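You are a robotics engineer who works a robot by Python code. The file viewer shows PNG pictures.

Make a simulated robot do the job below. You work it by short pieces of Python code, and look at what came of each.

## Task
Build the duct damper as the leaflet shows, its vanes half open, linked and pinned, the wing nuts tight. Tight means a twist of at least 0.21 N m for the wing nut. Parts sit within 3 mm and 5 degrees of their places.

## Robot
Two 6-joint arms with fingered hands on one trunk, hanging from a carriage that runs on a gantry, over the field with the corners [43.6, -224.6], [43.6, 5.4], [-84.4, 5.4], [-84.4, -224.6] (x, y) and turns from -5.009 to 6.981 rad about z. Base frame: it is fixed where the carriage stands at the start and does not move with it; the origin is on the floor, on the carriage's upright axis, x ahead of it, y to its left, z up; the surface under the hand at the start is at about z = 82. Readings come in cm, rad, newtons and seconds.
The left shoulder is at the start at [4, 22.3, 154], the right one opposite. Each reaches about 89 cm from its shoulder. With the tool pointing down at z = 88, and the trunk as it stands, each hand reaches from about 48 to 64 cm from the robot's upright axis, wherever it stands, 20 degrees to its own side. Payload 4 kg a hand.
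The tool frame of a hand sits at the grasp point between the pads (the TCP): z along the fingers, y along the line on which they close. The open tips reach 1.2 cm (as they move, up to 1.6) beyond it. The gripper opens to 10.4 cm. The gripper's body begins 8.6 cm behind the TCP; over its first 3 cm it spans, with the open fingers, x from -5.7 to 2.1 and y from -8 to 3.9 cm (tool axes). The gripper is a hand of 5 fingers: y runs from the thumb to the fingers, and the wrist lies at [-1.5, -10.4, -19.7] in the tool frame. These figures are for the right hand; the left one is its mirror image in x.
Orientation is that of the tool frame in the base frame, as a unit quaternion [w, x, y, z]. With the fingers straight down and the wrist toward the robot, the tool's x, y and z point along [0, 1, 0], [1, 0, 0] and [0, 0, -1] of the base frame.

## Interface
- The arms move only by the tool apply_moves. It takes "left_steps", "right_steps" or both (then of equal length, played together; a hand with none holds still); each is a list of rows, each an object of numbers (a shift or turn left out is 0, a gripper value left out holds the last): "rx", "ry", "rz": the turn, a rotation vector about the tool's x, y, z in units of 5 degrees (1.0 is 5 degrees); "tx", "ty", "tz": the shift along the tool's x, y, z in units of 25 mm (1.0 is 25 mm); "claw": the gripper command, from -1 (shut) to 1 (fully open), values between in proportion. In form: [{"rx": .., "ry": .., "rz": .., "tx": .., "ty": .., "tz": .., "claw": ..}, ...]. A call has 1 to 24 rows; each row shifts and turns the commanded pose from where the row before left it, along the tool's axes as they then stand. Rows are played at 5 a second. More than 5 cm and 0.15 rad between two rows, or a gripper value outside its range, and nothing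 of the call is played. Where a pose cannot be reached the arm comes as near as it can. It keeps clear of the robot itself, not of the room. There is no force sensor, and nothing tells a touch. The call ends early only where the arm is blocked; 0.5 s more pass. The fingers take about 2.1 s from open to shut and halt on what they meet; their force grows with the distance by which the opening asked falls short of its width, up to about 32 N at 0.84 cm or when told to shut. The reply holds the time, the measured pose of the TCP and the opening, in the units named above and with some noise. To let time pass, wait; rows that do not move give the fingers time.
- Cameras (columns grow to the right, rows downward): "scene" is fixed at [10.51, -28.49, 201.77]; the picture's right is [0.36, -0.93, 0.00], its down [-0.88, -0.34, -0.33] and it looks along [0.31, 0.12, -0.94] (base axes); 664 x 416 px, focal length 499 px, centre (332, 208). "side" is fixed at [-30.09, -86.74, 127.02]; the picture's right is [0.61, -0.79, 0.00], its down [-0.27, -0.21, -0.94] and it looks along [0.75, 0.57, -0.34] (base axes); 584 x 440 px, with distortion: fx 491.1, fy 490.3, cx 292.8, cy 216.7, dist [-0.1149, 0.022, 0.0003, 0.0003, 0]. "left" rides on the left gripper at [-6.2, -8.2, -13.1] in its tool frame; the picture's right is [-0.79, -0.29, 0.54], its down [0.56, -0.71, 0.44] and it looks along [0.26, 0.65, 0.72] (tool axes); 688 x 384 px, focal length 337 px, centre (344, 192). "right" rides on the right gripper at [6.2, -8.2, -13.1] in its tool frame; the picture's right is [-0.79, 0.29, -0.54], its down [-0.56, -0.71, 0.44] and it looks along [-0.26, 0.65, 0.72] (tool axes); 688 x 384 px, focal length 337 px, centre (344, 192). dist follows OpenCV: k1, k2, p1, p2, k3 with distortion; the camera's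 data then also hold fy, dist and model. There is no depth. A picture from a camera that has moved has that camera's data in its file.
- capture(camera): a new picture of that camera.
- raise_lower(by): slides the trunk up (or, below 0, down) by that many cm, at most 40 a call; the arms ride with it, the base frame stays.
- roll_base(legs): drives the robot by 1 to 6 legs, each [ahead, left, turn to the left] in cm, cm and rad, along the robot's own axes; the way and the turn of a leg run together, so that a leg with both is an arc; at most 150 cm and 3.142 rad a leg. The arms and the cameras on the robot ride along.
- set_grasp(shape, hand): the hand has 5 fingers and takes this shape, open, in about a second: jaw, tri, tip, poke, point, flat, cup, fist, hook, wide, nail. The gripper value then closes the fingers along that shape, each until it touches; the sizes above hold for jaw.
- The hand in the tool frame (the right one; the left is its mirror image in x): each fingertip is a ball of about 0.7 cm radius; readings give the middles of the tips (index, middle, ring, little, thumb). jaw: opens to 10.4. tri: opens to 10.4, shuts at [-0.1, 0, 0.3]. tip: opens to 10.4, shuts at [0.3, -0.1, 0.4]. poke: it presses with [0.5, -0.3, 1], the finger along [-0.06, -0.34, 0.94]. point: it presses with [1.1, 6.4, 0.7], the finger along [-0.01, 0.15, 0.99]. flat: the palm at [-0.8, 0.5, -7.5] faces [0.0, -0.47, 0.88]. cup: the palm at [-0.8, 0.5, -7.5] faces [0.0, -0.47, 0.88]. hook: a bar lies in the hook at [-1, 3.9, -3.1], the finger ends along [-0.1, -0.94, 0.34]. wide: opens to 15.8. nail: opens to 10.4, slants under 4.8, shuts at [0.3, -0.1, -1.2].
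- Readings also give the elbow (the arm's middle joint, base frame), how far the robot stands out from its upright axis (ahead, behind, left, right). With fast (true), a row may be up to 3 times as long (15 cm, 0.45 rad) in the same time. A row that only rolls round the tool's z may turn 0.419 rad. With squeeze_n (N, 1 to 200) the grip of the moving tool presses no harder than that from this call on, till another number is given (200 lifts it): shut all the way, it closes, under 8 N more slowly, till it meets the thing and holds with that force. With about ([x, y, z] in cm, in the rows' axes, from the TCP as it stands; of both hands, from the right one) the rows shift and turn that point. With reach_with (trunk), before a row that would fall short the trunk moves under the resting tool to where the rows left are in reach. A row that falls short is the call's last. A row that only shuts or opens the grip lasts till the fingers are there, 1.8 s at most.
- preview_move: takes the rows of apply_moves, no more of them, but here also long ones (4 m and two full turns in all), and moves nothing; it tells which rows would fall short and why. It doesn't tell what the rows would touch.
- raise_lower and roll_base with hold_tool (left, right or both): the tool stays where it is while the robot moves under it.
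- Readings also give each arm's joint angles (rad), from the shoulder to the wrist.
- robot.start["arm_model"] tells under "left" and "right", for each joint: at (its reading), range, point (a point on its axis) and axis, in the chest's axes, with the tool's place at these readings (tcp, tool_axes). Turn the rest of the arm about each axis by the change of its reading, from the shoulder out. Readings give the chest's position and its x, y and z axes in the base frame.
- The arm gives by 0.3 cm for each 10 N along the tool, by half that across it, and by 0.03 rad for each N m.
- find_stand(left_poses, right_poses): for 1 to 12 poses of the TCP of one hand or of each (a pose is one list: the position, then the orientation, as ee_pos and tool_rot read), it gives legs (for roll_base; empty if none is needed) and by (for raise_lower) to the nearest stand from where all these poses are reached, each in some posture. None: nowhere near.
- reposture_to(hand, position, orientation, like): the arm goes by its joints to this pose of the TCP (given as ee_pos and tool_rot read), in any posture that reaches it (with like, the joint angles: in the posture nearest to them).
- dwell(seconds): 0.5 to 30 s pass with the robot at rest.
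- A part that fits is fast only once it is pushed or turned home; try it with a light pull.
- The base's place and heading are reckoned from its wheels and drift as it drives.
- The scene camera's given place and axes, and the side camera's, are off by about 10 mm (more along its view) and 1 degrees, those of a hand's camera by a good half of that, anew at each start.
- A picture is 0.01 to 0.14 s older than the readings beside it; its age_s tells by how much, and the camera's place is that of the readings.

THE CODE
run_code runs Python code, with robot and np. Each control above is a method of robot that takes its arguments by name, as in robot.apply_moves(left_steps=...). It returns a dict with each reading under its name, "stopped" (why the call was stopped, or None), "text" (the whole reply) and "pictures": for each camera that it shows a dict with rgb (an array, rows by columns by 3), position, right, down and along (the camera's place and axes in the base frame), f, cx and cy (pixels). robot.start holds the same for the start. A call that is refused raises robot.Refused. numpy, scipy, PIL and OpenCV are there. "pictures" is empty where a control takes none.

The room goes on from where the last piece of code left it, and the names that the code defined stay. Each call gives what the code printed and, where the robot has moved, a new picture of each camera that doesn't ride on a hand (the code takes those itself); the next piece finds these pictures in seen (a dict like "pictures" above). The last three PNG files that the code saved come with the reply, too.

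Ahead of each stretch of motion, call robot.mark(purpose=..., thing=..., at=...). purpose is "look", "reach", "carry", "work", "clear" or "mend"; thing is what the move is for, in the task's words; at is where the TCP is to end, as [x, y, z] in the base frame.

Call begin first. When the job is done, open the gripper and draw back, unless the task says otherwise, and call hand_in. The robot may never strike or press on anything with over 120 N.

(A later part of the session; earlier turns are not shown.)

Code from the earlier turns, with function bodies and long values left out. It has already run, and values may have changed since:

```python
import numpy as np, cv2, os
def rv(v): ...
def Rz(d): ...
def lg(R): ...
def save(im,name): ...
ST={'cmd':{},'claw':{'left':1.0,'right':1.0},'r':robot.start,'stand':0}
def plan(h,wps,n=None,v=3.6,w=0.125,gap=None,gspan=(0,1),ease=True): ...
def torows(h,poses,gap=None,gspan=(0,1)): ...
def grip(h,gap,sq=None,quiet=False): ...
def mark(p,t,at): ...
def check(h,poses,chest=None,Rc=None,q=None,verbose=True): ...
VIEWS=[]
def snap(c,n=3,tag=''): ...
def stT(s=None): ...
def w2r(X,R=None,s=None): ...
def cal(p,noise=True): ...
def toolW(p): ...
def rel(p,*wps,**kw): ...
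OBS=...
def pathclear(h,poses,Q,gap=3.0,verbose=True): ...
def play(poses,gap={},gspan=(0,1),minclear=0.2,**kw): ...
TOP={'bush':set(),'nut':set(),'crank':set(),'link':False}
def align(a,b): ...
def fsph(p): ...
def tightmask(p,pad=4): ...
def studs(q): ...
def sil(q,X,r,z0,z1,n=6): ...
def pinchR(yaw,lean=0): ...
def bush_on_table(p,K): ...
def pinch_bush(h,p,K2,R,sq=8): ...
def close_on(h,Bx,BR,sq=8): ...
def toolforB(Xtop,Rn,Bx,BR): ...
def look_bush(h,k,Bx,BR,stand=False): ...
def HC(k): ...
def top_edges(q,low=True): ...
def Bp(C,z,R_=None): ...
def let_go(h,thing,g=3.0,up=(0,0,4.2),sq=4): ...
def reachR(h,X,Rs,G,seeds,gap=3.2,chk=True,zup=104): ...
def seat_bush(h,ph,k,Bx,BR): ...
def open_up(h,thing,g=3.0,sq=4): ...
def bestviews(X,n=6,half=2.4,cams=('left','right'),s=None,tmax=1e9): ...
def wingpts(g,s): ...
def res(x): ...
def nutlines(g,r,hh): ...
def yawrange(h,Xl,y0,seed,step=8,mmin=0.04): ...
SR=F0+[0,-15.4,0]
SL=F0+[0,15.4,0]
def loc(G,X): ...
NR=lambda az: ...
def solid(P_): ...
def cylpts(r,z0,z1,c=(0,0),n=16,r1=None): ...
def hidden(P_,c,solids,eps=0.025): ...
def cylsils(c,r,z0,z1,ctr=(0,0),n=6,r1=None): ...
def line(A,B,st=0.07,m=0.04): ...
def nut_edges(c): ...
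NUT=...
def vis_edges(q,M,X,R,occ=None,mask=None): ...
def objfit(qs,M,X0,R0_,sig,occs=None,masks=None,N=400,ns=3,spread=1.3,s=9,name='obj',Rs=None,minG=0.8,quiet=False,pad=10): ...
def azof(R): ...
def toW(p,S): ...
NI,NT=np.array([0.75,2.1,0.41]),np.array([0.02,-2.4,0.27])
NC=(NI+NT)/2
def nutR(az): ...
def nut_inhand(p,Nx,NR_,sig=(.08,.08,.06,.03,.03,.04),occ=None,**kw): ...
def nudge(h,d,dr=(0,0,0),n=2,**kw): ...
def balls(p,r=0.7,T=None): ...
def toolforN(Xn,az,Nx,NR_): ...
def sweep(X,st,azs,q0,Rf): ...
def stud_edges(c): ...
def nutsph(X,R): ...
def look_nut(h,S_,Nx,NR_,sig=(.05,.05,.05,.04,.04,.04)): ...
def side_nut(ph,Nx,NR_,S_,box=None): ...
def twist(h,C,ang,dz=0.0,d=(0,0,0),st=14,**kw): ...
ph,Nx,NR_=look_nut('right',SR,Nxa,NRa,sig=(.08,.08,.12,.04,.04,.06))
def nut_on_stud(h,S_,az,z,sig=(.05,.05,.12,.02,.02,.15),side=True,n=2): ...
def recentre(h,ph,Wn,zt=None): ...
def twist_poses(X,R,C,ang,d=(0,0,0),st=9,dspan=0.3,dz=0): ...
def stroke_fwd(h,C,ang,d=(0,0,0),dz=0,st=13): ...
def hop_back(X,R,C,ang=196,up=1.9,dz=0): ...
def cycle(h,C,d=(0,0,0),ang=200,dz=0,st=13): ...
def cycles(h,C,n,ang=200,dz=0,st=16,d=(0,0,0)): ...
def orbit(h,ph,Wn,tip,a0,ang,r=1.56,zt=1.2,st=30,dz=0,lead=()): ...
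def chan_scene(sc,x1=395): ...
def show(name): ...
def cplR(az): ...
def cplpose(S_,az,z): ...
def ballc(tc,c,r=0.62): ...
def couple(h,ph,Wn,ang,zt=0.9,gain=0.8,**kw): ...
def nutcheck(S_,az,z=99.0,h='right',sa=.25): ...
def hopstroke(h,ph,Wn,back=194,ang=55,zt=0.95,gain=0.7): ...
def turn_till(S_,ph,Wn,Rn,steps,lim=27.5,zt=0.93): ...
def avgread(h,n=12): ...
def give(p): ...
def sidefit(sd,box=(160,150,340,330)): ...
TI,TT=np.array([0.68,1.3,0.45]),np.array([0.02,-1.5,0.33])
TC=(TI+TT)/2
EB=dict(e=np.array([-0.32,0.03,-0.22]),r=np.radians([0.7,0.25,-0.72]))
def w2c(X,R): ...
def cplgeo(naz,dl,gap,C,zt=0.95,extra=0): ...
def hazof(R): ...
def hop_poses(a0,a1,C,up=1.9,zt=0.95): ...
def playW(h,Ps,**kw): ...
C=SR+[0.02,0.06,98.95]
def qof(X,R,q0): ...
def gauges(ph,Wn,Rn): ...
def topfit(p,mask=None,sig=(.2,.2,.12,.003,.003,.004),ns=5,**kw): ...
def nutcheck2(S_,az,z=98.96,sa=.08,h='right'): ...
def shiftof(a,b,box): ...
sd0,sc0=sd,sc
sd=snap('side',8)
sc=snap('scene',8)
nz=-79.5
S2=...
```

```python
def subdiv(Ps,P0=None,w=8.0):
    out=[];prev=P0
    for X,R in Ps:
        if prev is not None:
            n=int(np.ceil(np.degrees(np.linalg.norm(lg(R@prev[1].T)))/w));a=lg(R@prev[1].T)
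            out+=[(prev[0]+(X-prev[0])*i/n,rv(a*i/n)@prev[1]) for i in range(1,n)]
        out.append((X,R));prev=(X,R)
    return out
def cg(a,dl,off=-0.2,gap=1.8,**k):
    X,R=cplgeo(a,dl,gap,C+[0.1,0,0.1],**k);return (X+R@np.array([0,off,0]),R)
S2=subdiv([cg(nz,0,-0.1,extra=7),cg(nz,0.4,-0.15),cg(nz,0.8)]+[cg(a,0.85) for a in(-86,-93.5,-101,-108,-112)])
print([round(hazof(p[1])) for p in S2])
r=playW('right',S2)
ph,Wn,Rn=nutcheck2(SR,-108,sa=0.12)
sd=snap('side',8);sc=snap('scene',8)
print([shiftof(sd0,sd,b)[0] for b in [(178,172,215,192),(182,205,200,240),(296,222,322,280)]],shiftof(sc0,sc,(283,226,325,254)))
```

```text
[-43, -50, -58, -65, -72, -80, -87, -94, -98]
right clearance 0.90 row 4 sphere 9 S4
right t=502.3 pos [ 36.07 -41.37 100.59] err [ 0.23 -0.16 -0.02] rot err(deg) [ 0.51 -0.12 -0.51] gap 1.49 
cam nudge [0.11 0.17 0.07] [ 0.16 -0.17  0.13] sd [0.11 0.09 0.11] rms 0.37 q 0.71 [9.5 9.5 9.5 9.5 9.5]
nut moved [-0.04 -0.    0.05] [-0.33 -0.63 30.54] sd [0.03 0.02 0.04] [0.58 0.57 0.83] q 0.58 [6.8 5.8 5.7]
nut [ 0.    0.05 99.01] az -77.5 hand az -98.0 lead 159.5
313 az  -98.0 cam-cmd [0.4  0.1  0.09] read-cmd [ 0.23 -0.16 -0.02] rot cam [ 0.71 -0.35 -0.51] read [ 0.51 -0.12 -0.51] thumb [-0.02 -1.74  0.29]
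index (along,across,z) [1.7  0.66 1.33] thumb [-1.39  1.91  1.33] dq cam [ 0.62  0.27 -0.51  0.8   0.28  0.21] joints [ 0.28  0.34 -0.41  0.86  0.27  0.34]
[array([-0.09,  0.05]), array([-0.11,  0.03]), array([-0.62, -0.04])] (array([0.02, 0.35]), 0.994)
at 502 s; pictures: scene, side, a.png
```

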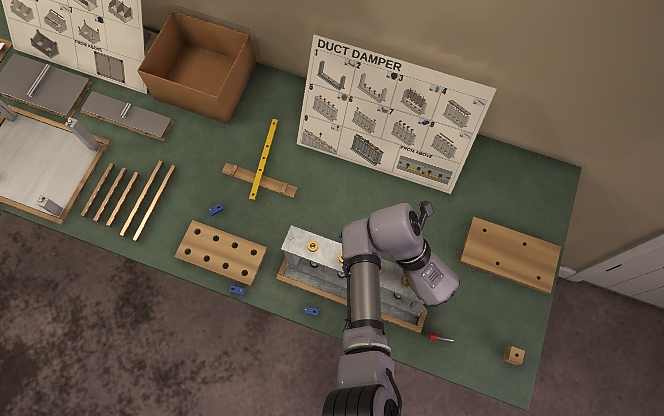

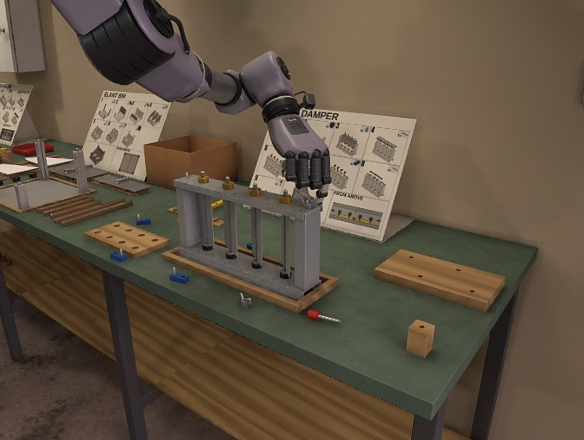

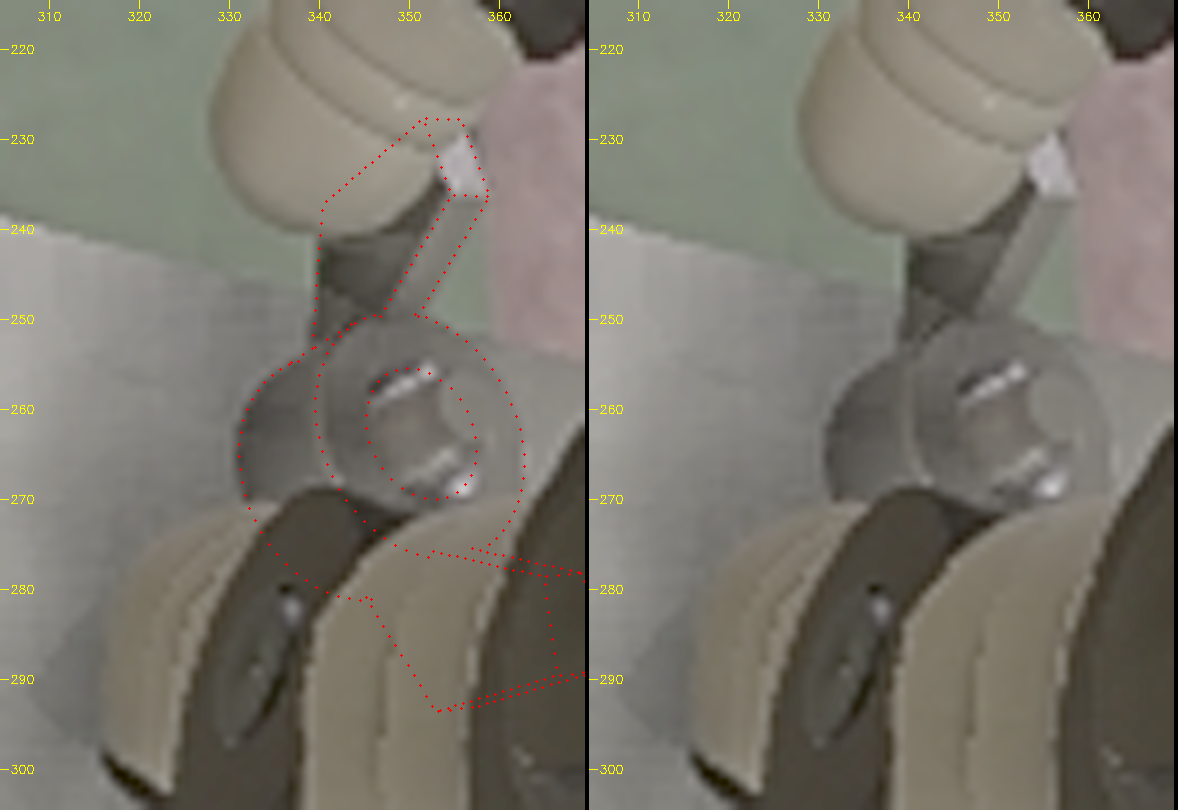

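```python
C=SR+[0.0,0.06,98.95]
def cp(az,z,off=0.08): R=cplR(az);return (C+[0,0,z]-R@(TC-[0,off,0]),R)
X0,R0_=toolW(ph);a0=hazof(R0_)
Xc,Rc=ST['cmd']['right'];A,t=stT(ST['stand']);Pn=(A@Xc+t+EB['e'],rv(EB['r'])@A@Rc)
S2=[(Pn[0]+[0.25,0,0.25],Rz(5)@Pn[1]),(Pn[0]+[0.3,0,1.0],Rz(11)@Pn[1]),cp(-80,2.8),cp(-58,2.9),cp(-36,2.9),cp(-28,2.8),cp(-28,2.4),cp(-32,1.7),cp(-36,1.2),cp(-38,1.08)]
mark('mend','wing nut',w2c(*S2[-1])[0])
r=playW('right',S2,gap={'right':1.35},gspan=(0.3,0.4),squeeze_n=6)
ph,Wn,Rn=nutcheck2(SR,-78,sa=0.1)
sd=snap('side',8);sc=snap('scene',8)
print([shiftof(sd0,sd,b)[0] for b in [(178,172,215,192),(182,205,200,240),(296,222,322,280)]],shiftof(sc0,sc,(283,226,325,254)),ph['tips'][[0,4]])
```

```text
right clearance 0.65 row 8 sphere 8 studR
right t=504.6 pos [ 35.17 -41.66 100.49] err [-0.27 -0.02 -0.16] rot err(deg) [ 0.57  0.23 -0.5 ] gap 1.49 
cam nudge [-0.01  0.15 -0.1 ] [-0.06 -0.04  0.61] sd [0.08 0.07 0.05] rms 0.18 q 1.00 [11.8 11.8 11.8 11.8 11.8]
nut moved [-0.02  0.03 -0.01] [ 0.1  -0.39 -0.07] sd [0.   0.03 0.04] [0.35 0.29 0.15] q 0.73 [9.4 9.4 9.4]
nut [ 0.01  0.09 98.95] az -78.1 hand az -37.2 lead 40.8
316 az  -37.2 cam-cmd [-0.16  0.16 -0.31] read-cmd [-0.27 -0.02 -0.16] rot cam [0.44 0.19 0.06] read [ 0.57  0.23 -0.5 ] thumb [-0.02 -1.52  0.23]
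index (along,across,z) [1.09 1.12 1.03] thumb [-1.09 -0.79  1.09] dq cam [-0.02 -0.27 -0.19  0.18  0.39 -0.05] joints [-0.02  0.05 -0.09  0.66 -0.    0.32]
[array([-0.08,  0.05]), array([-0.02, -0.12]), array([-0.59,  0.03])] (array([0.05, 0.33]), 0.993) [[ 0.7   1.29  0.35]
 [-0.02 -1.52  0.23]]
at 505 s; pictures: scene, side, a.png
```

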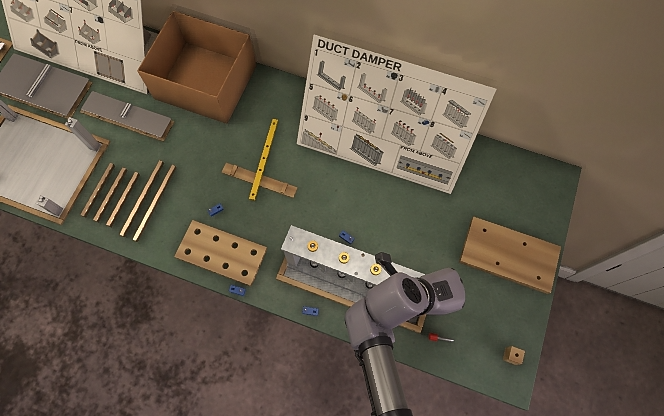

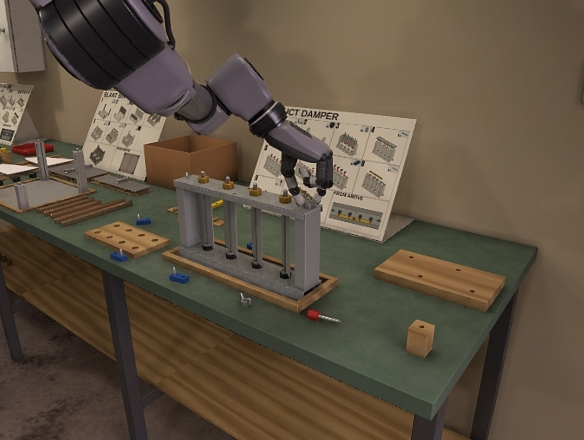

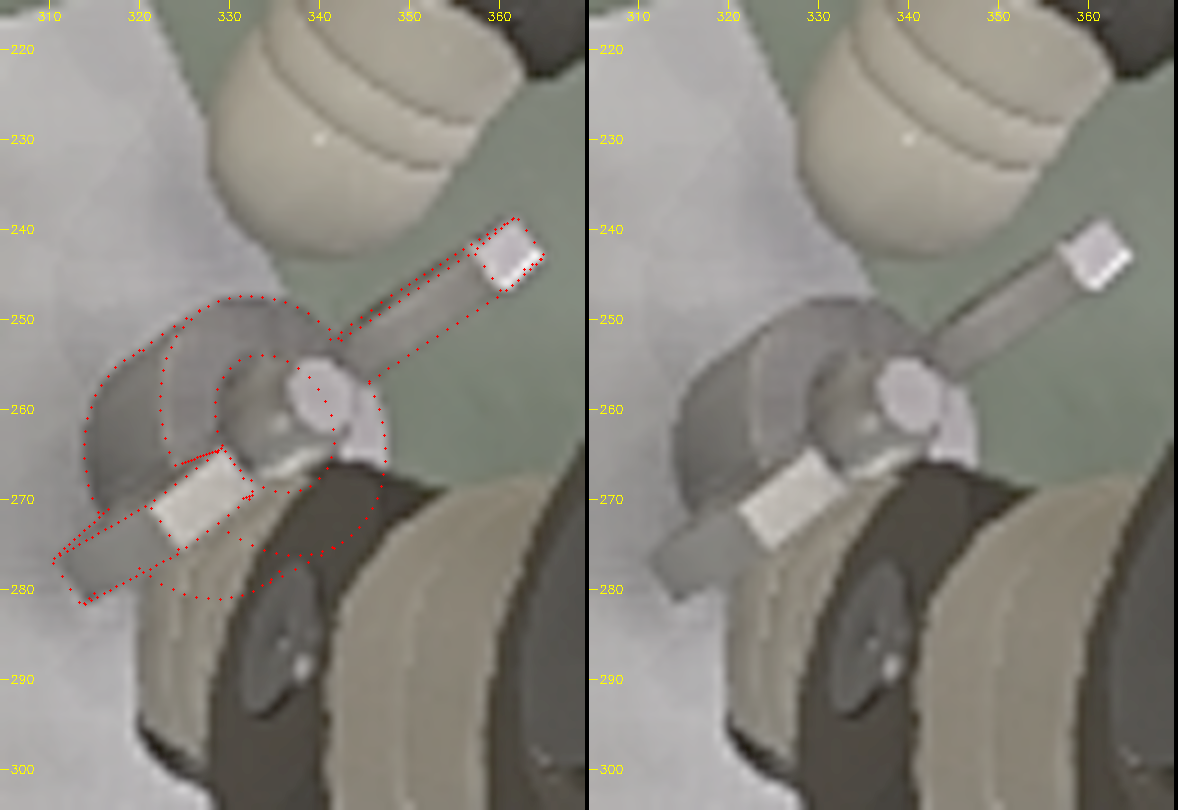

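```python
EB['e']=np.array([-0.18,0.11,-0.27]);EB['r']=np.radians([0.6,0.2,-0.1])
C=SR+[0.01,0.07,98.95];nz=-78.1
def cg(a,dl,off=0.1,gap=1.35,z=1.1,**k):
    X,R=cplgeo(a,dl,gap,C,zt=z,**k);return (X+R@np.array([0,off,0]),R)
S2=subdiv([cg(nz,0,0.05,extra=2),cg(nz,0.3,0.07),cg(nz,0.6),cg(nz-4,0.8,0.13),cg(nz-10,0.85,0.15),cg(nz-13,0.85,0.15)])
print([round(hazof(p[1])) for p in S2])
mark('work','wing nut',w2c(*S2[-1])[0])
r=playW('right',S2)
ph,Wn,Rn=nutcheck2(SR,nz-8,sa=0.12);print(ph['tips'][[0,4]])
sd1,sc1=sd,sc;sd=snap('side',8);sc=snap('scene',8)
def frameshift(sda,sca,sd,sc): print('frame shift px',[shiftof(sda,sd,b)[0] for b in [(178,172,215,192),(182,205,200,240),(296,222,322,280)]],shiftof(sca,sc,(283,226,325,254)))
frameshift(sd1,sc1,sd,sc)
```

```text
[-44, -48, -52, -59, -63, -67, -74, -77]
right clearance 0.73 row 1 sphere 8 studR
right t=506.8 pos [ 35.24 -41.51 100.66] err [-0.31  0.09 -0.06] rot err(deg) [0.7  0.13 0.34] gap 1.51 
cam nudge [-0.02  0.21 -0.01] [ 0.19 -0.29  0.21] sd [0.07 0.08 0.06] rms 0.20 q 0.97 [10.2 10.1 10.1 10.1 10.1]
nut moved [-0.01  0.04  0.04] [ 0.07 -0.04  5.7 ] sd [0.02 0.03 0.04] [0.58 0.51 0.55] q 0.78 [9.8 9.8 9.8]
nut [ 0.02  0.11 99.  ] az -80.4 hand az -76.7 lead 3.7
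319 az  -76.7 cam-cmd [-0.26  0.25 -0.28] read-cmd [-0.31  0.09 -0.06] rot cam [ 0.89 -0.14  0.45] read [0.7  0.13 0.34] thumb [-0.84 -1.46  0.22]
index (along,across,z) [1.52 0.4  1.08] thumb [-1.45 -0.63  1.16] dq cam [-0.81  0.02  0.93  0.76  0.51  0.15] joints [-0.55  0.13  0.43  0.75  0.37 -0.08]
[[ 0.7   1.29  0.35]
 [-0.84 -1.46  0.22]]
frame shift px [array([0.03, 0.02]), array([ 0.03, -0.02]), array([0.16, 0.02])] (array([ 0.04, -0.01]), 0.999)
at 507 s; pictures: scene, side, a.png
```

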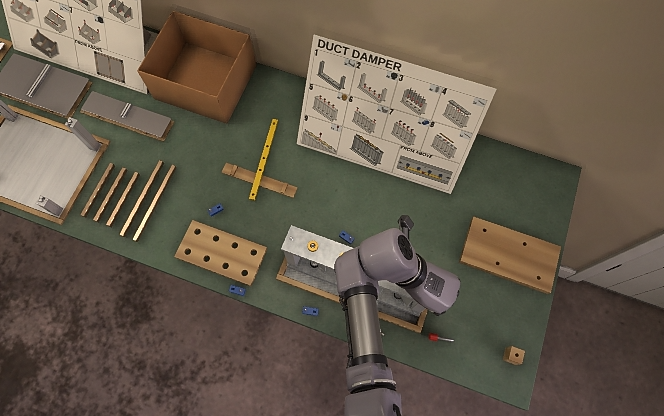

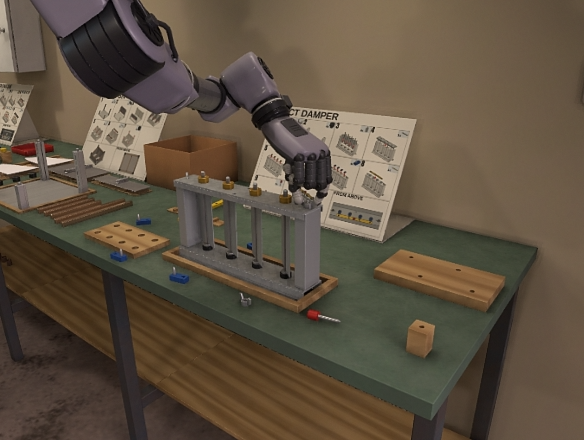

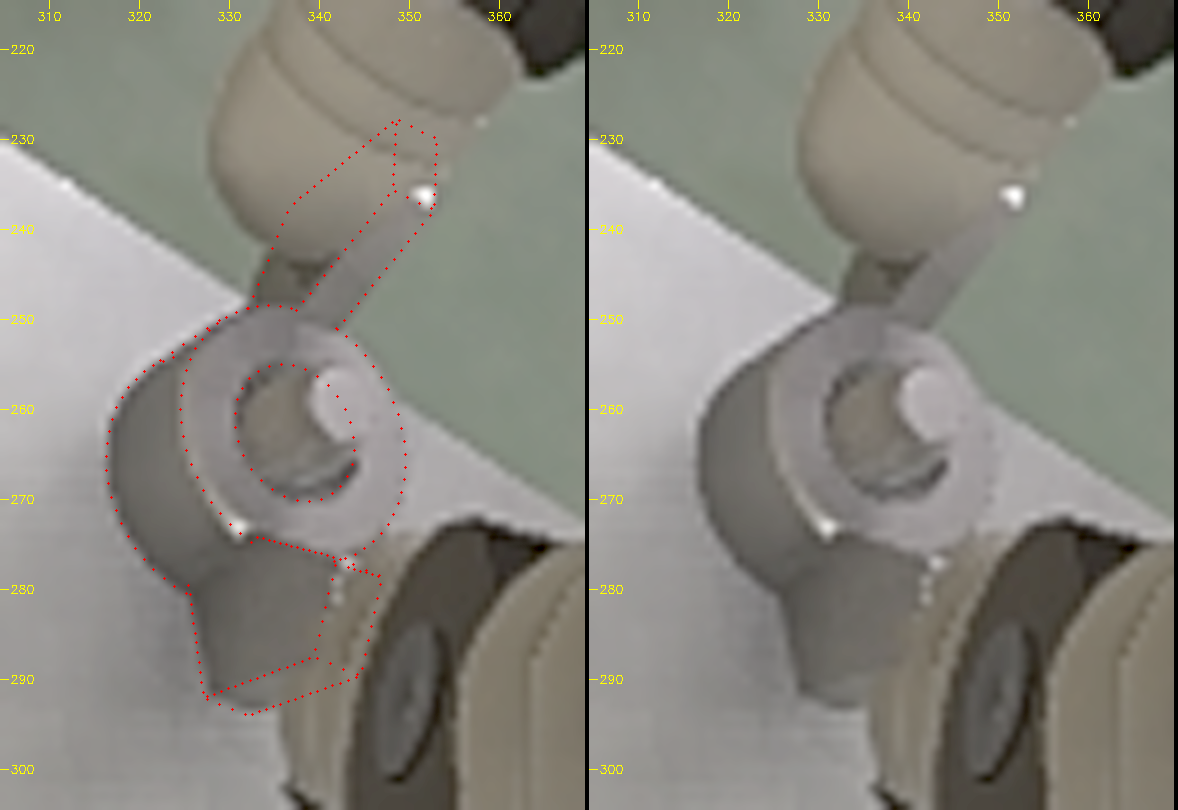

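```python
TOP['nut'].add(2)
TOP['occ']=TOP.get('occ',[])+[s for s in nutsph(SR+[0,0,98.95],Rz(-80))]
print(list(OBS.keys()));print(OBS['studR'],OBS['chan'])
W1=np.array([25.9,-34.85,82.15])
Rp=nutR(78);Xp=W1+[0,0,1.05]-Rp@NC
print(Xp,Rp)
nz=-80
S2=subdiv([cg(nz,0.75,0.13),cg(nz,0.35,0.1),cg(nz,0,0.05,extra=3)])+[cg(nz,0,0.0,extra=9,z=1.6),cg(nz,0,0,extra=16,z=2.6)]
S2=[w2c(*p) for p in S2]
sv=ST['cmd']['right'];ST['cmd']['right']=S2[-1]
wp=[w2r(SR+[-2.5,0.5,105],nutR(-10)),w2r(np.array([25.5,-37,104.5]),nutR(55)),w2r(Xp+[-1.6,0,15],Rp),w2r(Xp+[-1.2,0,6],Rp),w2r(Xp+[-0.2,0,2.9],Rp)]
P3=plan('right',wp);ST['cmd']['right']=sv
Q,E=check('right',S2+P3);print(len(P3));print(pathclear('right',P3,Q[len(S2):],4.2));print(Q[::3].round(2))
```

```text
['postL', 'postR', 'studL', 'studR', 'sill', 'nest', 'table', 'box', 'board', 'block', 'wall', 'leaf0', 'leaf1', 'leaf2', 'leaf3', 'leaf4', 'leaf5', 'leaf6', 'leaf7', 'V4', 'S4', 'V3', 'S3', 'V2', 'S2', 'V1', 'S1', 'chan', 'B3', 'B4', 'rack', 'B2', 'B1']
(35, 35.65, -41.8, -41.1, 98, 100.4) (32.5, 38.15, -42.7, -9.4, 97.4, 98.95)
[ 26.31 -34.86  83.54] [[-0.93  0.36  0.01]
 [ 0.36  0.93  0.03]
 [ 0.    0.03 -1.  ]]
right max err 21.87 margins [0.   0.93 0.55 0.   0.46 0.  ] min|q5| 0.00 max dq 1.52 end [-0.14  0.59  0.    0.59 -1.16  0.85  1.03]
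21
right clearance 0.79 row 20 sphere 26 V4
0.7926255686225239
[[-0.06  0.53  0.    1.37 -0.13 -1.55  1.93]
 [-0.17  0.56  0.    1.46 -0.14 -1.41  1.79]
 [-0.33  0.66  0.    1.6  -0.08 -1.22  1.64]
 [-0.56  0.83  0.    1.76 -0.01 -1.02  1.59]
 [-0.81  1.02  0.    1.81 -0.07 -0.69  1.61]
 [-0.99  1.17  0.    1.72 -0.43 -0.34  1.86]
 [-1.15  1.59  0.    1.56 -1.66 -0.32  3.  ]
 [-0.93  1.51  0.    1.78 -2.86 -0.02  3.  ]
 [-0.96  1.43  0.    1.96 -2.86  0.05  3.  ]
 [-0.14  0.59  0.    0.59 -1.16  0.85  1.03]]
at 507 s; pictures: none, as the robot has not moved
```

```python
def tryp(wp,pre=(),gap=4.2,h='right',**kw):
    sv=ST['cmd'][h]
    if len(pre): ST['cmd'][h]=pre[-1]
    try: P3=plan(h,wp,**kw)
    finally: ST['cmd'][h]=sv
    Q,E=check(h,list(pre)+P3);print(len(P3),'rows');pathclear(h,P3,Q[len(pre):],gap);return P3,Q
for xm,azm in((0,65),(-2,70),(-4,70)):
    wp=[w2r(SR+[xm*0.3,0,104.5],nutR(0)),w2r(SR+[xm,0,105],nutR(azm)),w2r(np.array([26,-37,104]),Rp),w2r(Xp+[-1.6,0,15],Rp),w2r(Xp+[-1.2,0,6],Rp),w2r(Xp+[-0.2,0,2.9],Rp)]
    P3,Q=tryp(wp,S2)
print(Q[::3].round(2))
```

```text
right max err 0.02 margins [0.29 0.93 0.79 0.28 0.46 1.08] min|q5| 0.12 max dq 0.76 end [-0.21  0.66  0.    1.08  1.65 -0.76 -1.53]
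24 rows
right clearance 0.79 row 23 sphere 26 V4
right max err 41.57 margins [0.   0.43 0.65 1.07 0.46 1.08] min|q5| 0.01 max dq 0.85 end [-1.15  2.1   0.    1.72  1.74  1.   -0.41]
24 rows
right clearance 2.36 row 23 sphere 9 table
right max err 0.19 margins [0.25 0.93 0.55 1.7  0.46 1.08] min|q5| 0.02 max dq 0.27 end [-0.14  0.59  0.    0.59 -1.16  0.85  1.03]
24 rows
right clearance 0.79 row 23 sphere 26 V4
[[-0.06  0.53  0.    1.37 -0.13 -1.55  1.93]
 [-0.17  0.56  0.    1.46 -0.14 -1.41  1.79]
 [-0.33  0.66  0.    1.6  -0.08 -1.22  1.64]
 [-0.5   0.8   0.    1.69 -0.01 -1.    1.54]
 [-0.71  1.    0.    1.72  0.02 -0.66  1.5 ]
 [-0.86  1.14  0.    1.63 -0.13 -0.27  1.53]
 [-0.9   1.2   0.    1.53 -0.07  0.06  1.25]
 [-0.78  1.17  0.    1.31 -0.51  0.48  1.36]
 [-0.78  1.1   0.    1.41 -0.73  0.52  1.34]
 [-0.42  0.74  0.    1.05 -1.14  0.73  1.31]
 [-0.14  0.59  0.    0.59 -1.16  0.85  1.03]]
at 507 s; pictures: none, as the robot has not moved
```

```python
S3=S2+[w2c(*cp(a,z)) for a,z in((-22,3.1),(-14,3.2))]+[w2c(*cp(a,3.2)) for a in(8,28,46,62)]
wp=[w2r(SR+[-1.5,-0.3,103],nutR(74)),w2r(np.array([27,-39,103]),nutR(84)),w2r(Xp+[-1.4,-1,15],nutR(82)),w2r(Xp+[-1.2,0,6],Rp),w2r(Xp+[-0.2,0,2.9],Rp)]
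P3,Q=tryp(wp,S3);print(Q[6::2].round(2))
rows=torows('right',S3+P3)
print(len(rows),[round(hazof(p[1])) for p in S3])
pv=robot.preview_move(right_steps=rows[:24]);print(pv['text'][:500])
```

```text
right max err 0.02 margins [0.4  0.93 0.87 0.54 0.46 1.08] min|q5| 0.24 max dq 0.98 end [-0.21  0.66  0.    1.08  1.65 -0.76 -1.53]
11 rows
right clearance 0.79 row 10 sphere 26 V4
[[-0.33  0.66  0.    1.6  -0.08 -1.22  1.64]
 [-0.47  0.78  0.    1.65 -0.02 -0.98  1.51]
 [-0.65  0.99  0.    1.58  0.28 -0.34  0.93]
 [-0.55  1.18  0.    1.47  1.86 -0.4  -0.87]
 [-0.52  1.2   0.    1.4   2.07 -0.56 -1.21]
 [-0.67  1.29  0.    1.51  2.27 -0.54 -1.46]
 [-0.67  1.15  0.    1.63  1.96 -0.5  -1.3 ]
 [-0.47  0.84  0.    1.46  1.66 -0.65 -1.27]
 [-0.26  0.68  0.    1.16  1.64 -0.74 -1.47]]
24 [-64, -60, -55, -50, -45, -39, -32, -22, -14, 8, 28, 46, 62]
every row is in reach
right fingertips at the last pose, as now bent (base frame): [[25.7, -33.1, 86.0], [26.6, -35.5, 91.0], [28.0, -36.4, 91.8], [29.3, -37.3, 92.5], [26.1, -36.1, 86.1]]
at 507 s; pictures: scene, side
```

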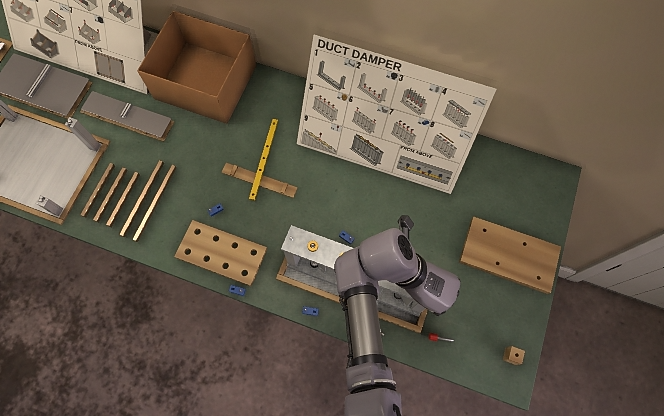

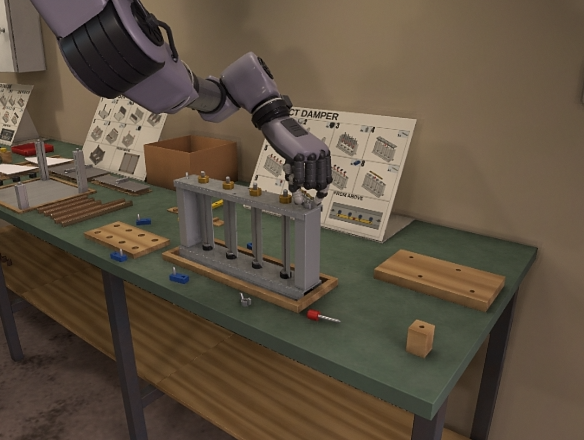

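```python
Sa=S2+[w2c(*cp(-24.5,3.1))]
mark('clear','wing nut',Sa[-1][0])
r=play({'right':Sa},minclear=-5)
t=np.array(r['right_fingertips'])[[0,4]];print(t)
assert np.abs(t-[TI,TT]).max()<0.25
Sb=[w2c(*cp(a,3.2)) for a in(-10,10,28,40,52,63)]
wp=[w2r(SR+[-1.5,-0.3,103],nutR(74)),w2r(np.array([27,-39,103]),nutR(84)),w2r(Xp+[-1.4,-1,15],nutR(82)),w2r(Xp+[-1.2,0,6],Rp),w2r(Xp+[-0.2,0,2.9],Rp)]
P3,Q=tryp(wp,Sb,v=3.0)
mark('reach','wing nut',P3[-1][0])
N=len(Sb+P3)
r=play({'right':Sb+P3},gap={'right':4.2},gspan=(7/N,12/N),minclear=-5,squeeze_n=7)
ph=snap('right',3);save(ph['rgb'],'a.png');print(ph['tips'][[0,4]],r['right_joint angles'])
```

```text
right clearance 0.73 row 3 sphere 8 studR
right t=509.5 pos [ 35.19 -41.82 102.69] err [-0.2  -0.08 -0.03] rot err(deg) [ 0.71  0.16 -0.58] gap 1.52 
[[ 0.66  1.15  0.38]
 [-0.04 -1.52  0.24]]
right max err 0.02 margins [0.42 1.06 0.87 0.52 1.09 1.47] min|q5| 0.25 max dq 0.74 end [-0.21  0.66  0.    1.08  1.65 -0.76 -1.53]
13 rows
right clearance 0.79 row 12 sphere 26 V4
right clearance 0.79 row 18 sphere 26 V4
right t=514.0 pos [ 26.04 -34.61  86.24] err [-0.04  0.1  -0.2 ] rot err(deg) [ 0.79  0.05 -0.75] gap 4.35 
[[ 0.76  2.78  0.36]
 [-0.01 -2.93  0.31]] [-0.201, 0.656, 0.0, 1.058, 1.672, -0.761, -1.548]
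at 514 s; pictures: scene, side, a.png
```

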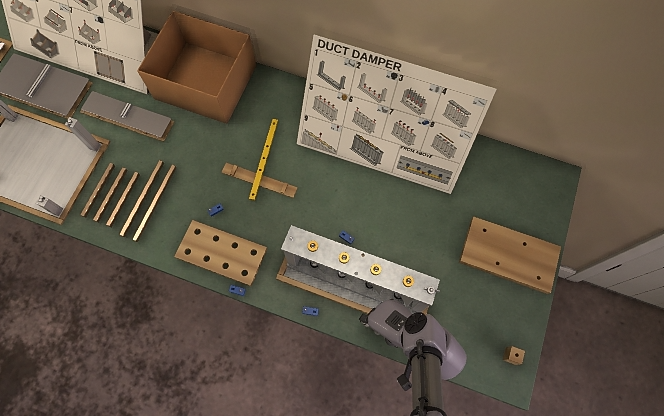

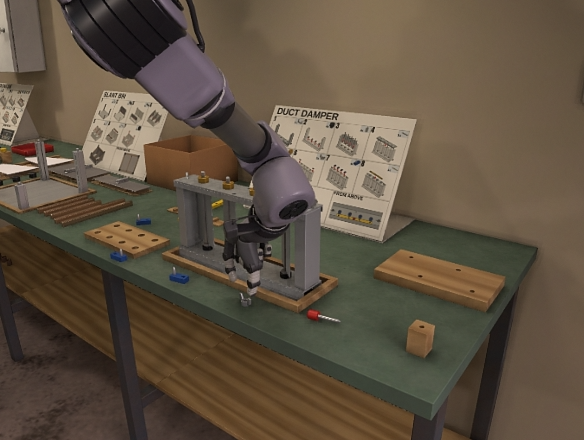

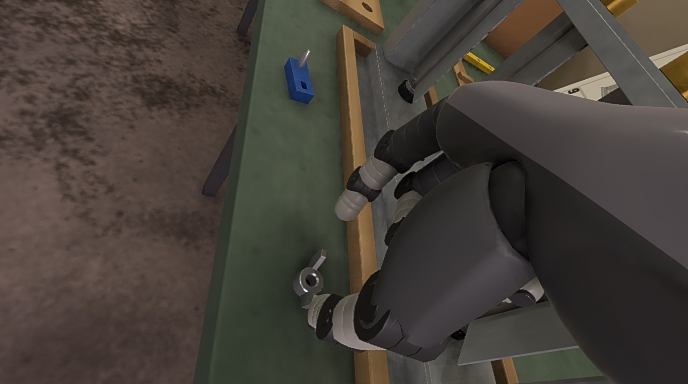

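```python
q=cal(ph)
W1f,R1f,im=objfit([q],NUT,W1,Rz(78),(.25,.25,.08,.005,.005,.1),occs=[toW(ph,fsph(ph)+[0,0,0,0.05])],name='nut',N=1500,ns=4,pad=22,minG=0.8)
print(W1f,azof(R1f));save(im,'a.png')
q2=cal(VIEWS[276]);W1g,R1g,im=objfit([q2],NUT,W1,Rz(78),(.25,.25,.03,.005,.005,.1),name='nut',N=1500,ns=4,pad=12,minG=0.8);print(W1g,azof(R1g));save(im,'b.png')
sc=snap('scene',6);sd=snap('side',6);chan_scene(sc,420)
```

```text
nut moved [ 0.07 -0.06  0.04] [-0.13 -0.03 -0.63] sd [0.03 0.02 0.06] [0.25 0.26 0.32] q 0.72 [10.1  9.9  9.8  9.8]
[ 25.97 -34.91  82.19] 77.37307533315787
nut moved [-0.19  0.04 -0.  ] [ 0.14 -0.03 -0.29] sd [0.   0.02 0.03] [0.26 0.23 0.16] q 0.86 [11.5 11.5 11.2 11. ]
[ 25.71 -34.81  82.15] 77.71365992766906
channel in scene [0.14 0.08] -0.35 [0.01 0.02] rms 0.28
at 514 s; pictures: a.png, b.png
```

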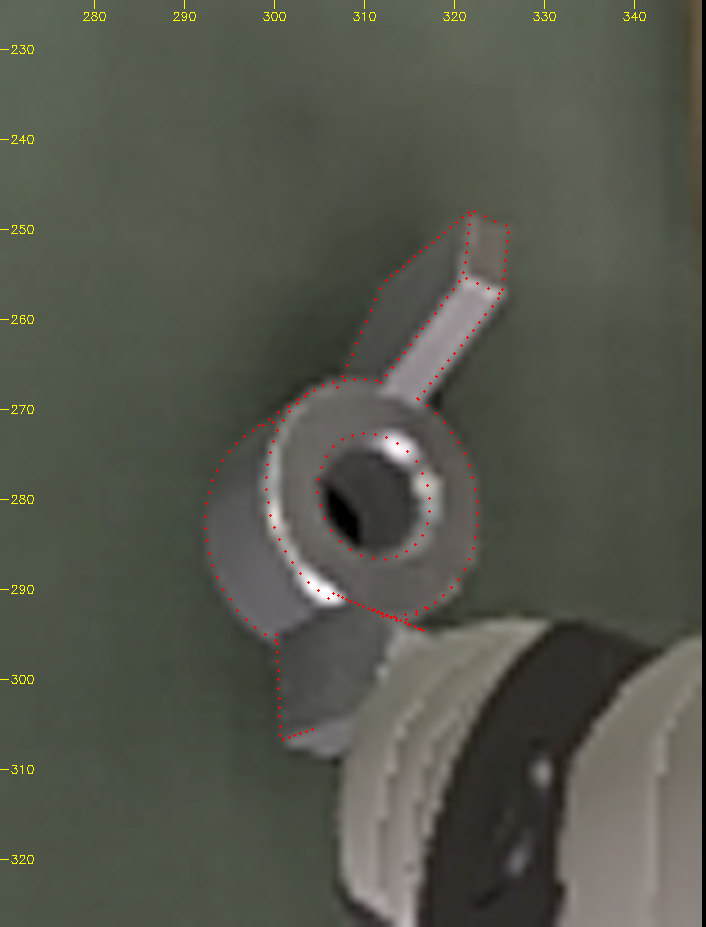

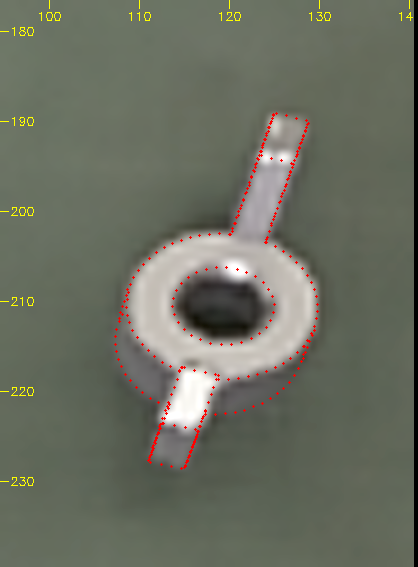

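```python
print(Nx,NR_,NR_.T@(NC-Nx))
Rp=nutR(77.4);Xp=W1f+[0,0,1.12]-Rp@NC
mark('reach','wing nut',Xp)
r=rel(ph,(Xp,Rp),n=5,minclear=-1)
ph=snap('right',3);q=cal(ph)
W1f,R1f,im=objfit([q],NUT,W1f,Rz(77.4),(.15,.15,.1,.005,.005,.03),occs=[toW(ph,fsph(ph)+[0,0,0,0.05])],name='nut',N=800,ns=3,pad=30,minG=0.8);save(im,'a.png')
Xw,Rw=toolW(ph);print('line in nut frame',[(R1f.T@(Xw+Rw@x-W1f)).round(2) for x in(NI,NT,ph['tips'][0],ph['tips'][4])])
```

```text
[0.22 0.02 1.12] [[ 0.19  0.98  0.02]
 [ 0.98 -0.19  0.03]
 [ 0.03  0.02 -1.  ]] [-0.15  0.18  0.78]
right clearance 0.44 row 4 sphere 26 V4
right t=515.5 pos [ 26.21 -34.73  83.65] err [-0.21  0.17 -0.13] rot err(deg) [ 0.51  0.06 -0.68] gap 4.35 
nut moved [-0.01  0.04  0.21] [ 0.03 -0.07  0.3 ] sd [0.03 0.02 0.04] [0.22 0.23 0.22] q 0.81 [10.1 10.1 10.1]
line in nut frame [array([2.32, 0.02, 1.03]), array([-2.24,  0.06,  1.05]), array([ 2.99, -0.09,  1.1 ]), array([-2.76,  0.12,  1.  ])]
at 515 s; pictures: scene, side, a.png
```

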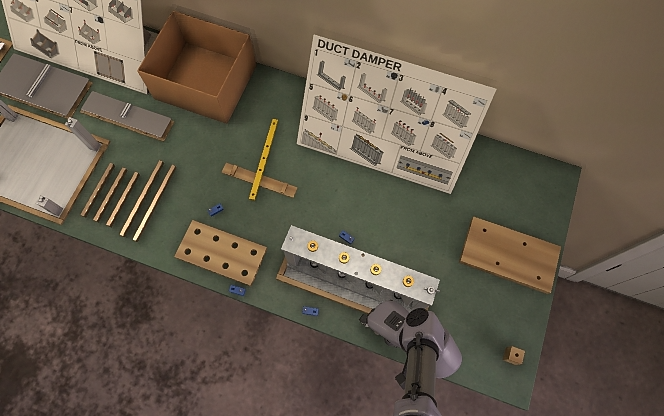

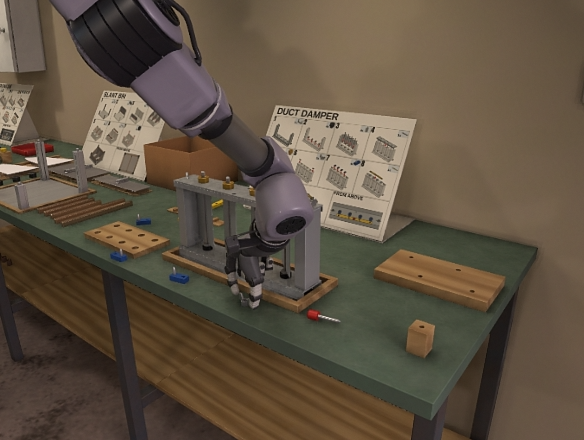

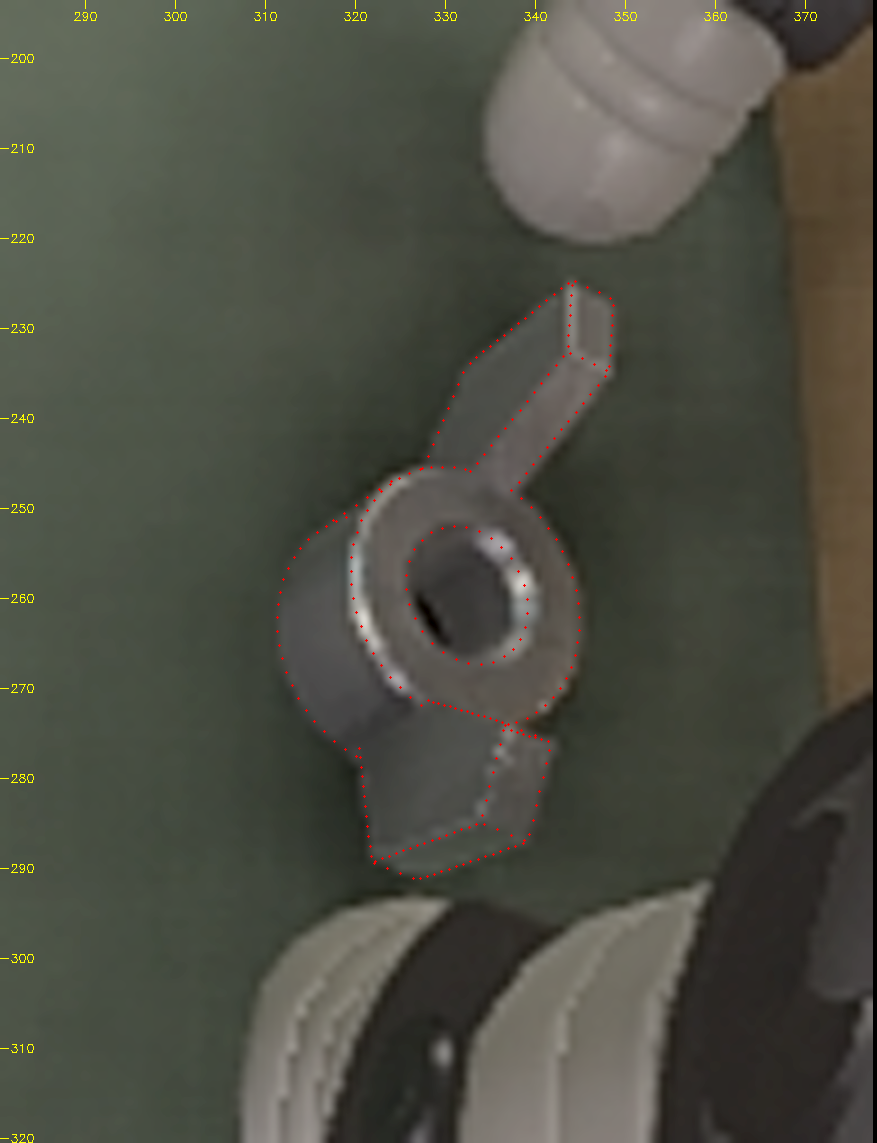

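```python
r=grip('right',2.2,7)
Nx=Rw.T@(W1f-Xw);NR_=Rw.T@R1f
ph=snap('right',3);Nx,NR_,im=nut_inhand(ph,Nx,NR_);save(im,'a.png');print(Nx,NR_)
```

```text
right t=516.6 pos [ 26.19 -34.7   83.75] err [-0.23  0.2  -0.03] rot err(deg) [ 0.49 -0.05 -0.8 ] gap 3.23 
tips [[0.67, 1.91, 0.31], [-1.04, -0.37, -4.91], [-2.61, -0.67, -5.71], [-4.24, -1.05, -6.4], [0.02, -2.15, 0.19]]
nut moved [ 0.04  0.04 -0.04] [0.7  0.56 0.61] sd [0.02 0.03 0.04] [0.4  0.43 0.37] q 0.80 [10.2 10.1 10.1]
tips in nut frame [array([ 2.08, -0.04,  1.1 ]), array([-2.03, -0.04,  1.08])] line [array([2.28, 0.01, 1.01]), array([-2.28, -0.  ,  0.99])]
[ 0.39 -0.19  1.34] [[ 0.16  0.99 -0.01]
 [ 0.99 -0.16  0.04]
 [ 0.04 -0.01 -1.  ]]
at 517 s; pictures: scene, side, a.png
```

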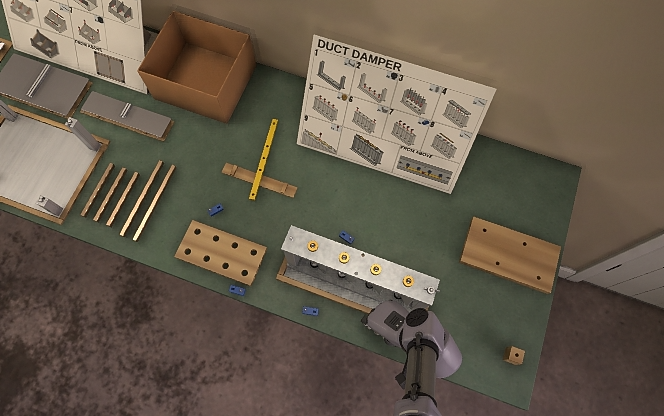

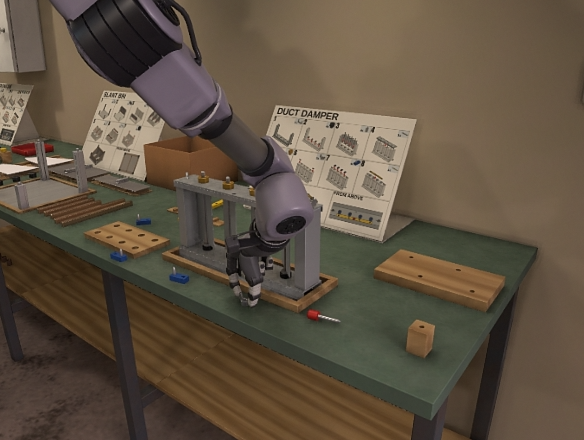

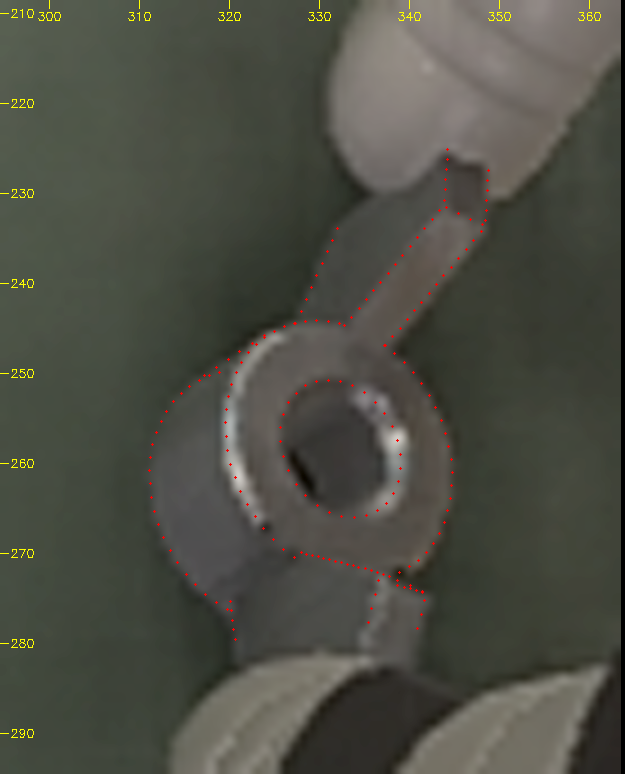

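```python
def nutpose(Xn,az,Nx,NR_):
    R=Rz(az)@NR_.T;return (np.array(Xn,float)-R@Nx,R)
Xw,Rw=toolW(ph)
for azp in (78,100):
    T_=nutpose(SL+[0,0,101.6],azp,Nx,NR_)
    wp=[w2r(Xw+[-0.5,0,2.5],Rw),w2r(Xw+[-1.5,0,8],Rw),w2r(Xw+[-1.6,1,17],Rw),w2r(np.array([26.5,-27,104]),Rw),w2r(np.array([32,-14,104.8]),T_[1]),w2r(T_[0]+[-0.3,-0.3,0.8],T_[1]),w2r(*T_)]
    P3,Q=tryp(wp,gap=3.2,v=2.8);print(Q[::3].round(2))
C=SL+[0,0,98.95]
Ps=[w2r(*cp(a,1.0,0)) for a in range(100,-131,-10)]
Q2,E=check('right',Ps,q=Q[-1]);print(np.c_[np.arange(100,-131,-10),Q2.round(2),E.round(2)])
```

```text
right max err 0.01 margins [0.41 0.79 0.59 1.22 0.88 1.42] min|q5| 0.37 max dq 0.21 end [ 0.09  0.39  0.    1.59  0.8  -1.11 -0.68]
18 rows
right clearance 0.81 row 0 sphere 26 V4
[[-0.17  0.63  0.    1.    1.64 -0.77 -1.58]
 [-0.49  0.83  0.    1.5   1.59 -0.61 -1.18]
 [-0.74  1.12  0.    1.81  1.56 -0.37 -0.83]
 [-0.56  0.97  0.    1.92  1.15 -0.6  -0.5 ]
 [-0.25  0.67  0.    1.87  0.96 -0.94 -0.53]
 [ 0.01  0.44  0.    1.7   0.82 -1.11 -0.63]]
right max err 0.01 margins [0.41 0.83 0.6  1.22 0.68 1.43] min|q5| 0.37 max dq 0.21 end [ 0.21  0.42  0.    1.43  1.01 -1.32 -1.1 ]
18 rows
right clearance 0.81 row 0 sphere 26 V4
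[[-0.17  0.63  0.    1.    1.64 -0.77 -1.58]
 [-0.49  0.83  0.    1.5   1.59 -0.61 -1.18]
 [-0.74  1.12  0.    1.81  1.55 -0.37 -0.83]
 [-0.55  0.97  0.    1.92  1.18 -0.62 -0.54]
 [-0.18  0.7   0.    1.79  1.17 -1.06 -0.84]
 [ 0.13  0.48  0.    1.55  1.06 -1.32 -1.05]]
right max err 1.93 margins [1.15 0.32 0.1  1.87 0.11 0.  ] min|q5| 0.89 max dq 0.34 end [ 0.79  0.05  0.    0.43 -0.03 -1.9   3.  ]
[[ 100.      0.21    0.4     0.      1.36    1.     -1.24   -1.1     0.  ]
 [  90.      0.14    0.39    0.      1.44    0.91   -1.14   -0.91    0.  ]
 [  80.      0.09    0.37    0.      1.51    0.79   -1.05   -0.7     0.  ]
 [  70.      0.05    0.33    0.      1.55    0.64   -0.98   -0.49    0.  ]
 [  60.      0.02    0.28    0.      1.58    0.46   -0.93   -0.28    0.  ]
 [  50.      0.      0.23    0.      1.59    0.27   -0.9    -0.06    0.  ]
 [  40.     -0.      0.17    0.      1.58    0.08   -0.89    0.16    0.  ]
 [  30.      0.      0.12    0.      1.56   -0.11   -0.9     0.38    0.  ]
 [  20.      0.01    0.08    0.      1.52   -0.29   -0.94    0.6     0.  ]
 [  10.      0.04    0.03    0.      1.48   -0.44   -0.99    0.8     0.  ]
 [   0.      0.07   -0.      0.      1.43   -0.56   -1.06    0.99    0.  ]
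 [ -10.      0.1    -0.03    0.      1.37   -0.65   -1.14    1.17    0.  ]
 [ -20.      0.15   -0.05    0.      1.31   -0.72   -1.24    1.34    0.  ]
 [ -30.      0.2    -0.07    0.      1.23   -0.76   -1.34    1.5     0.  ]
 [ -40.      0.26   -0.07    0.      1.15   -0.77   -1.44    1.66    0.  ]
 [ -50.      0.33   -0.08    0.      1.06   -0.75   -1.53    1.81    0.  ]
 [ -60.      0.4    -0.07    0.      0.97   -0.71   -1.62    1.97    0.  ]
 [ -70.      0.47   -0.07    0.      0.86   -0.65   -1.69    2.13    0.  ]
 [ -80.      0.54   -0.06    0.      0.75   -0.57   -1.75    2.29    0.  ]
 [ -90.      0.63   -0.04    0.      0.62   -0.48   -1.78    2.45    0.  ]
 [-100.      0.72   -0.02    0.      0.47   -0.37   -1.79    2.62    0.01]
 [-110.      0.9    -0.      0.      0.13   -0.25   -1.68    2.8     0.04]
 [-120.      0.79    0.02    0.      0.41   -0.15   -1.86    2.9     0.88]
 [-130.      0.79    0.05    0.      0.43   -0.03   -1.9     3.      1.93]]
at 517 s; pictures: none, as the robot has not moved
```

```python
T_=nutpose(SL+[0.25,0,101.4],85,Nx,NR_)
wp=[w2r(Xw+[-0.4,0,2.5],Rw),w2r(Xw+[-1.5,0,8],Rw),w2r(Xw+[-1.6,1,17],Rw),w2r(np.array([26.5,-27,104]),Rw),w2r(np.array([32,-14,104.8]),T_[1]),w2r(T_[0]+[-0.2,-0.2,0.8],T_[1]),w2r(*T_)]
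P3,Q=tryp(wp,gap=3.2,v=2.6)
mark('carry','wing nut',P3[-1][0])
r=play({'right':P3})
ph,Nx,NR_=look_nut('right',SL,Nx,NR_)
```

```text
right max err 0.02 margins [0.42 0.81 0.59 1.22 0.83 1.42] min|q5| 0.38 max dq 0.20 end [ 0.13  0.41  0.    1.53  0.89 -1.17 -0.83]
19 rows
right clearance 0.74 row 0 sphere 26 V4
right clearance 0.74 row 0 sphere 26 V4
right t=520.9 pos [ 36.08 -10.59 103.04] err [ 0.11 -0.11  0.29] rot err(deg) [ 0.66 -0.16 -0.87] gap 2.76 
nut moved [-0.09 -0.05 -0.01] [ 1.42  1.43 -2.09] sd [0.02 0.02 0.04] [0.5  0.5  0.43] q 0.59 [7.1 7. ]
tips in nut frame [array([ 2.11, -0.13,  1.06]), array([-2.  ,  0.05,  0.91])] line [array([ 2.35, -0.  ,  1.05]), array([-2.21,  0.16,  0.92])]
cam nudge [-0.18  0.2  -0.04] [0.04 0.11 0.1 ] sd [0.05 0.06 0.06] rms 0.37 q 0.62 [9.2 5.8 4.  4.  3.9]
gap 2.76 nut bottom [  0.17  -0.09 101.7 ] axis [0.03 0.01 1.  ] az 86.4
at 521 s; pictures: scene, side, a.png, b.png
```

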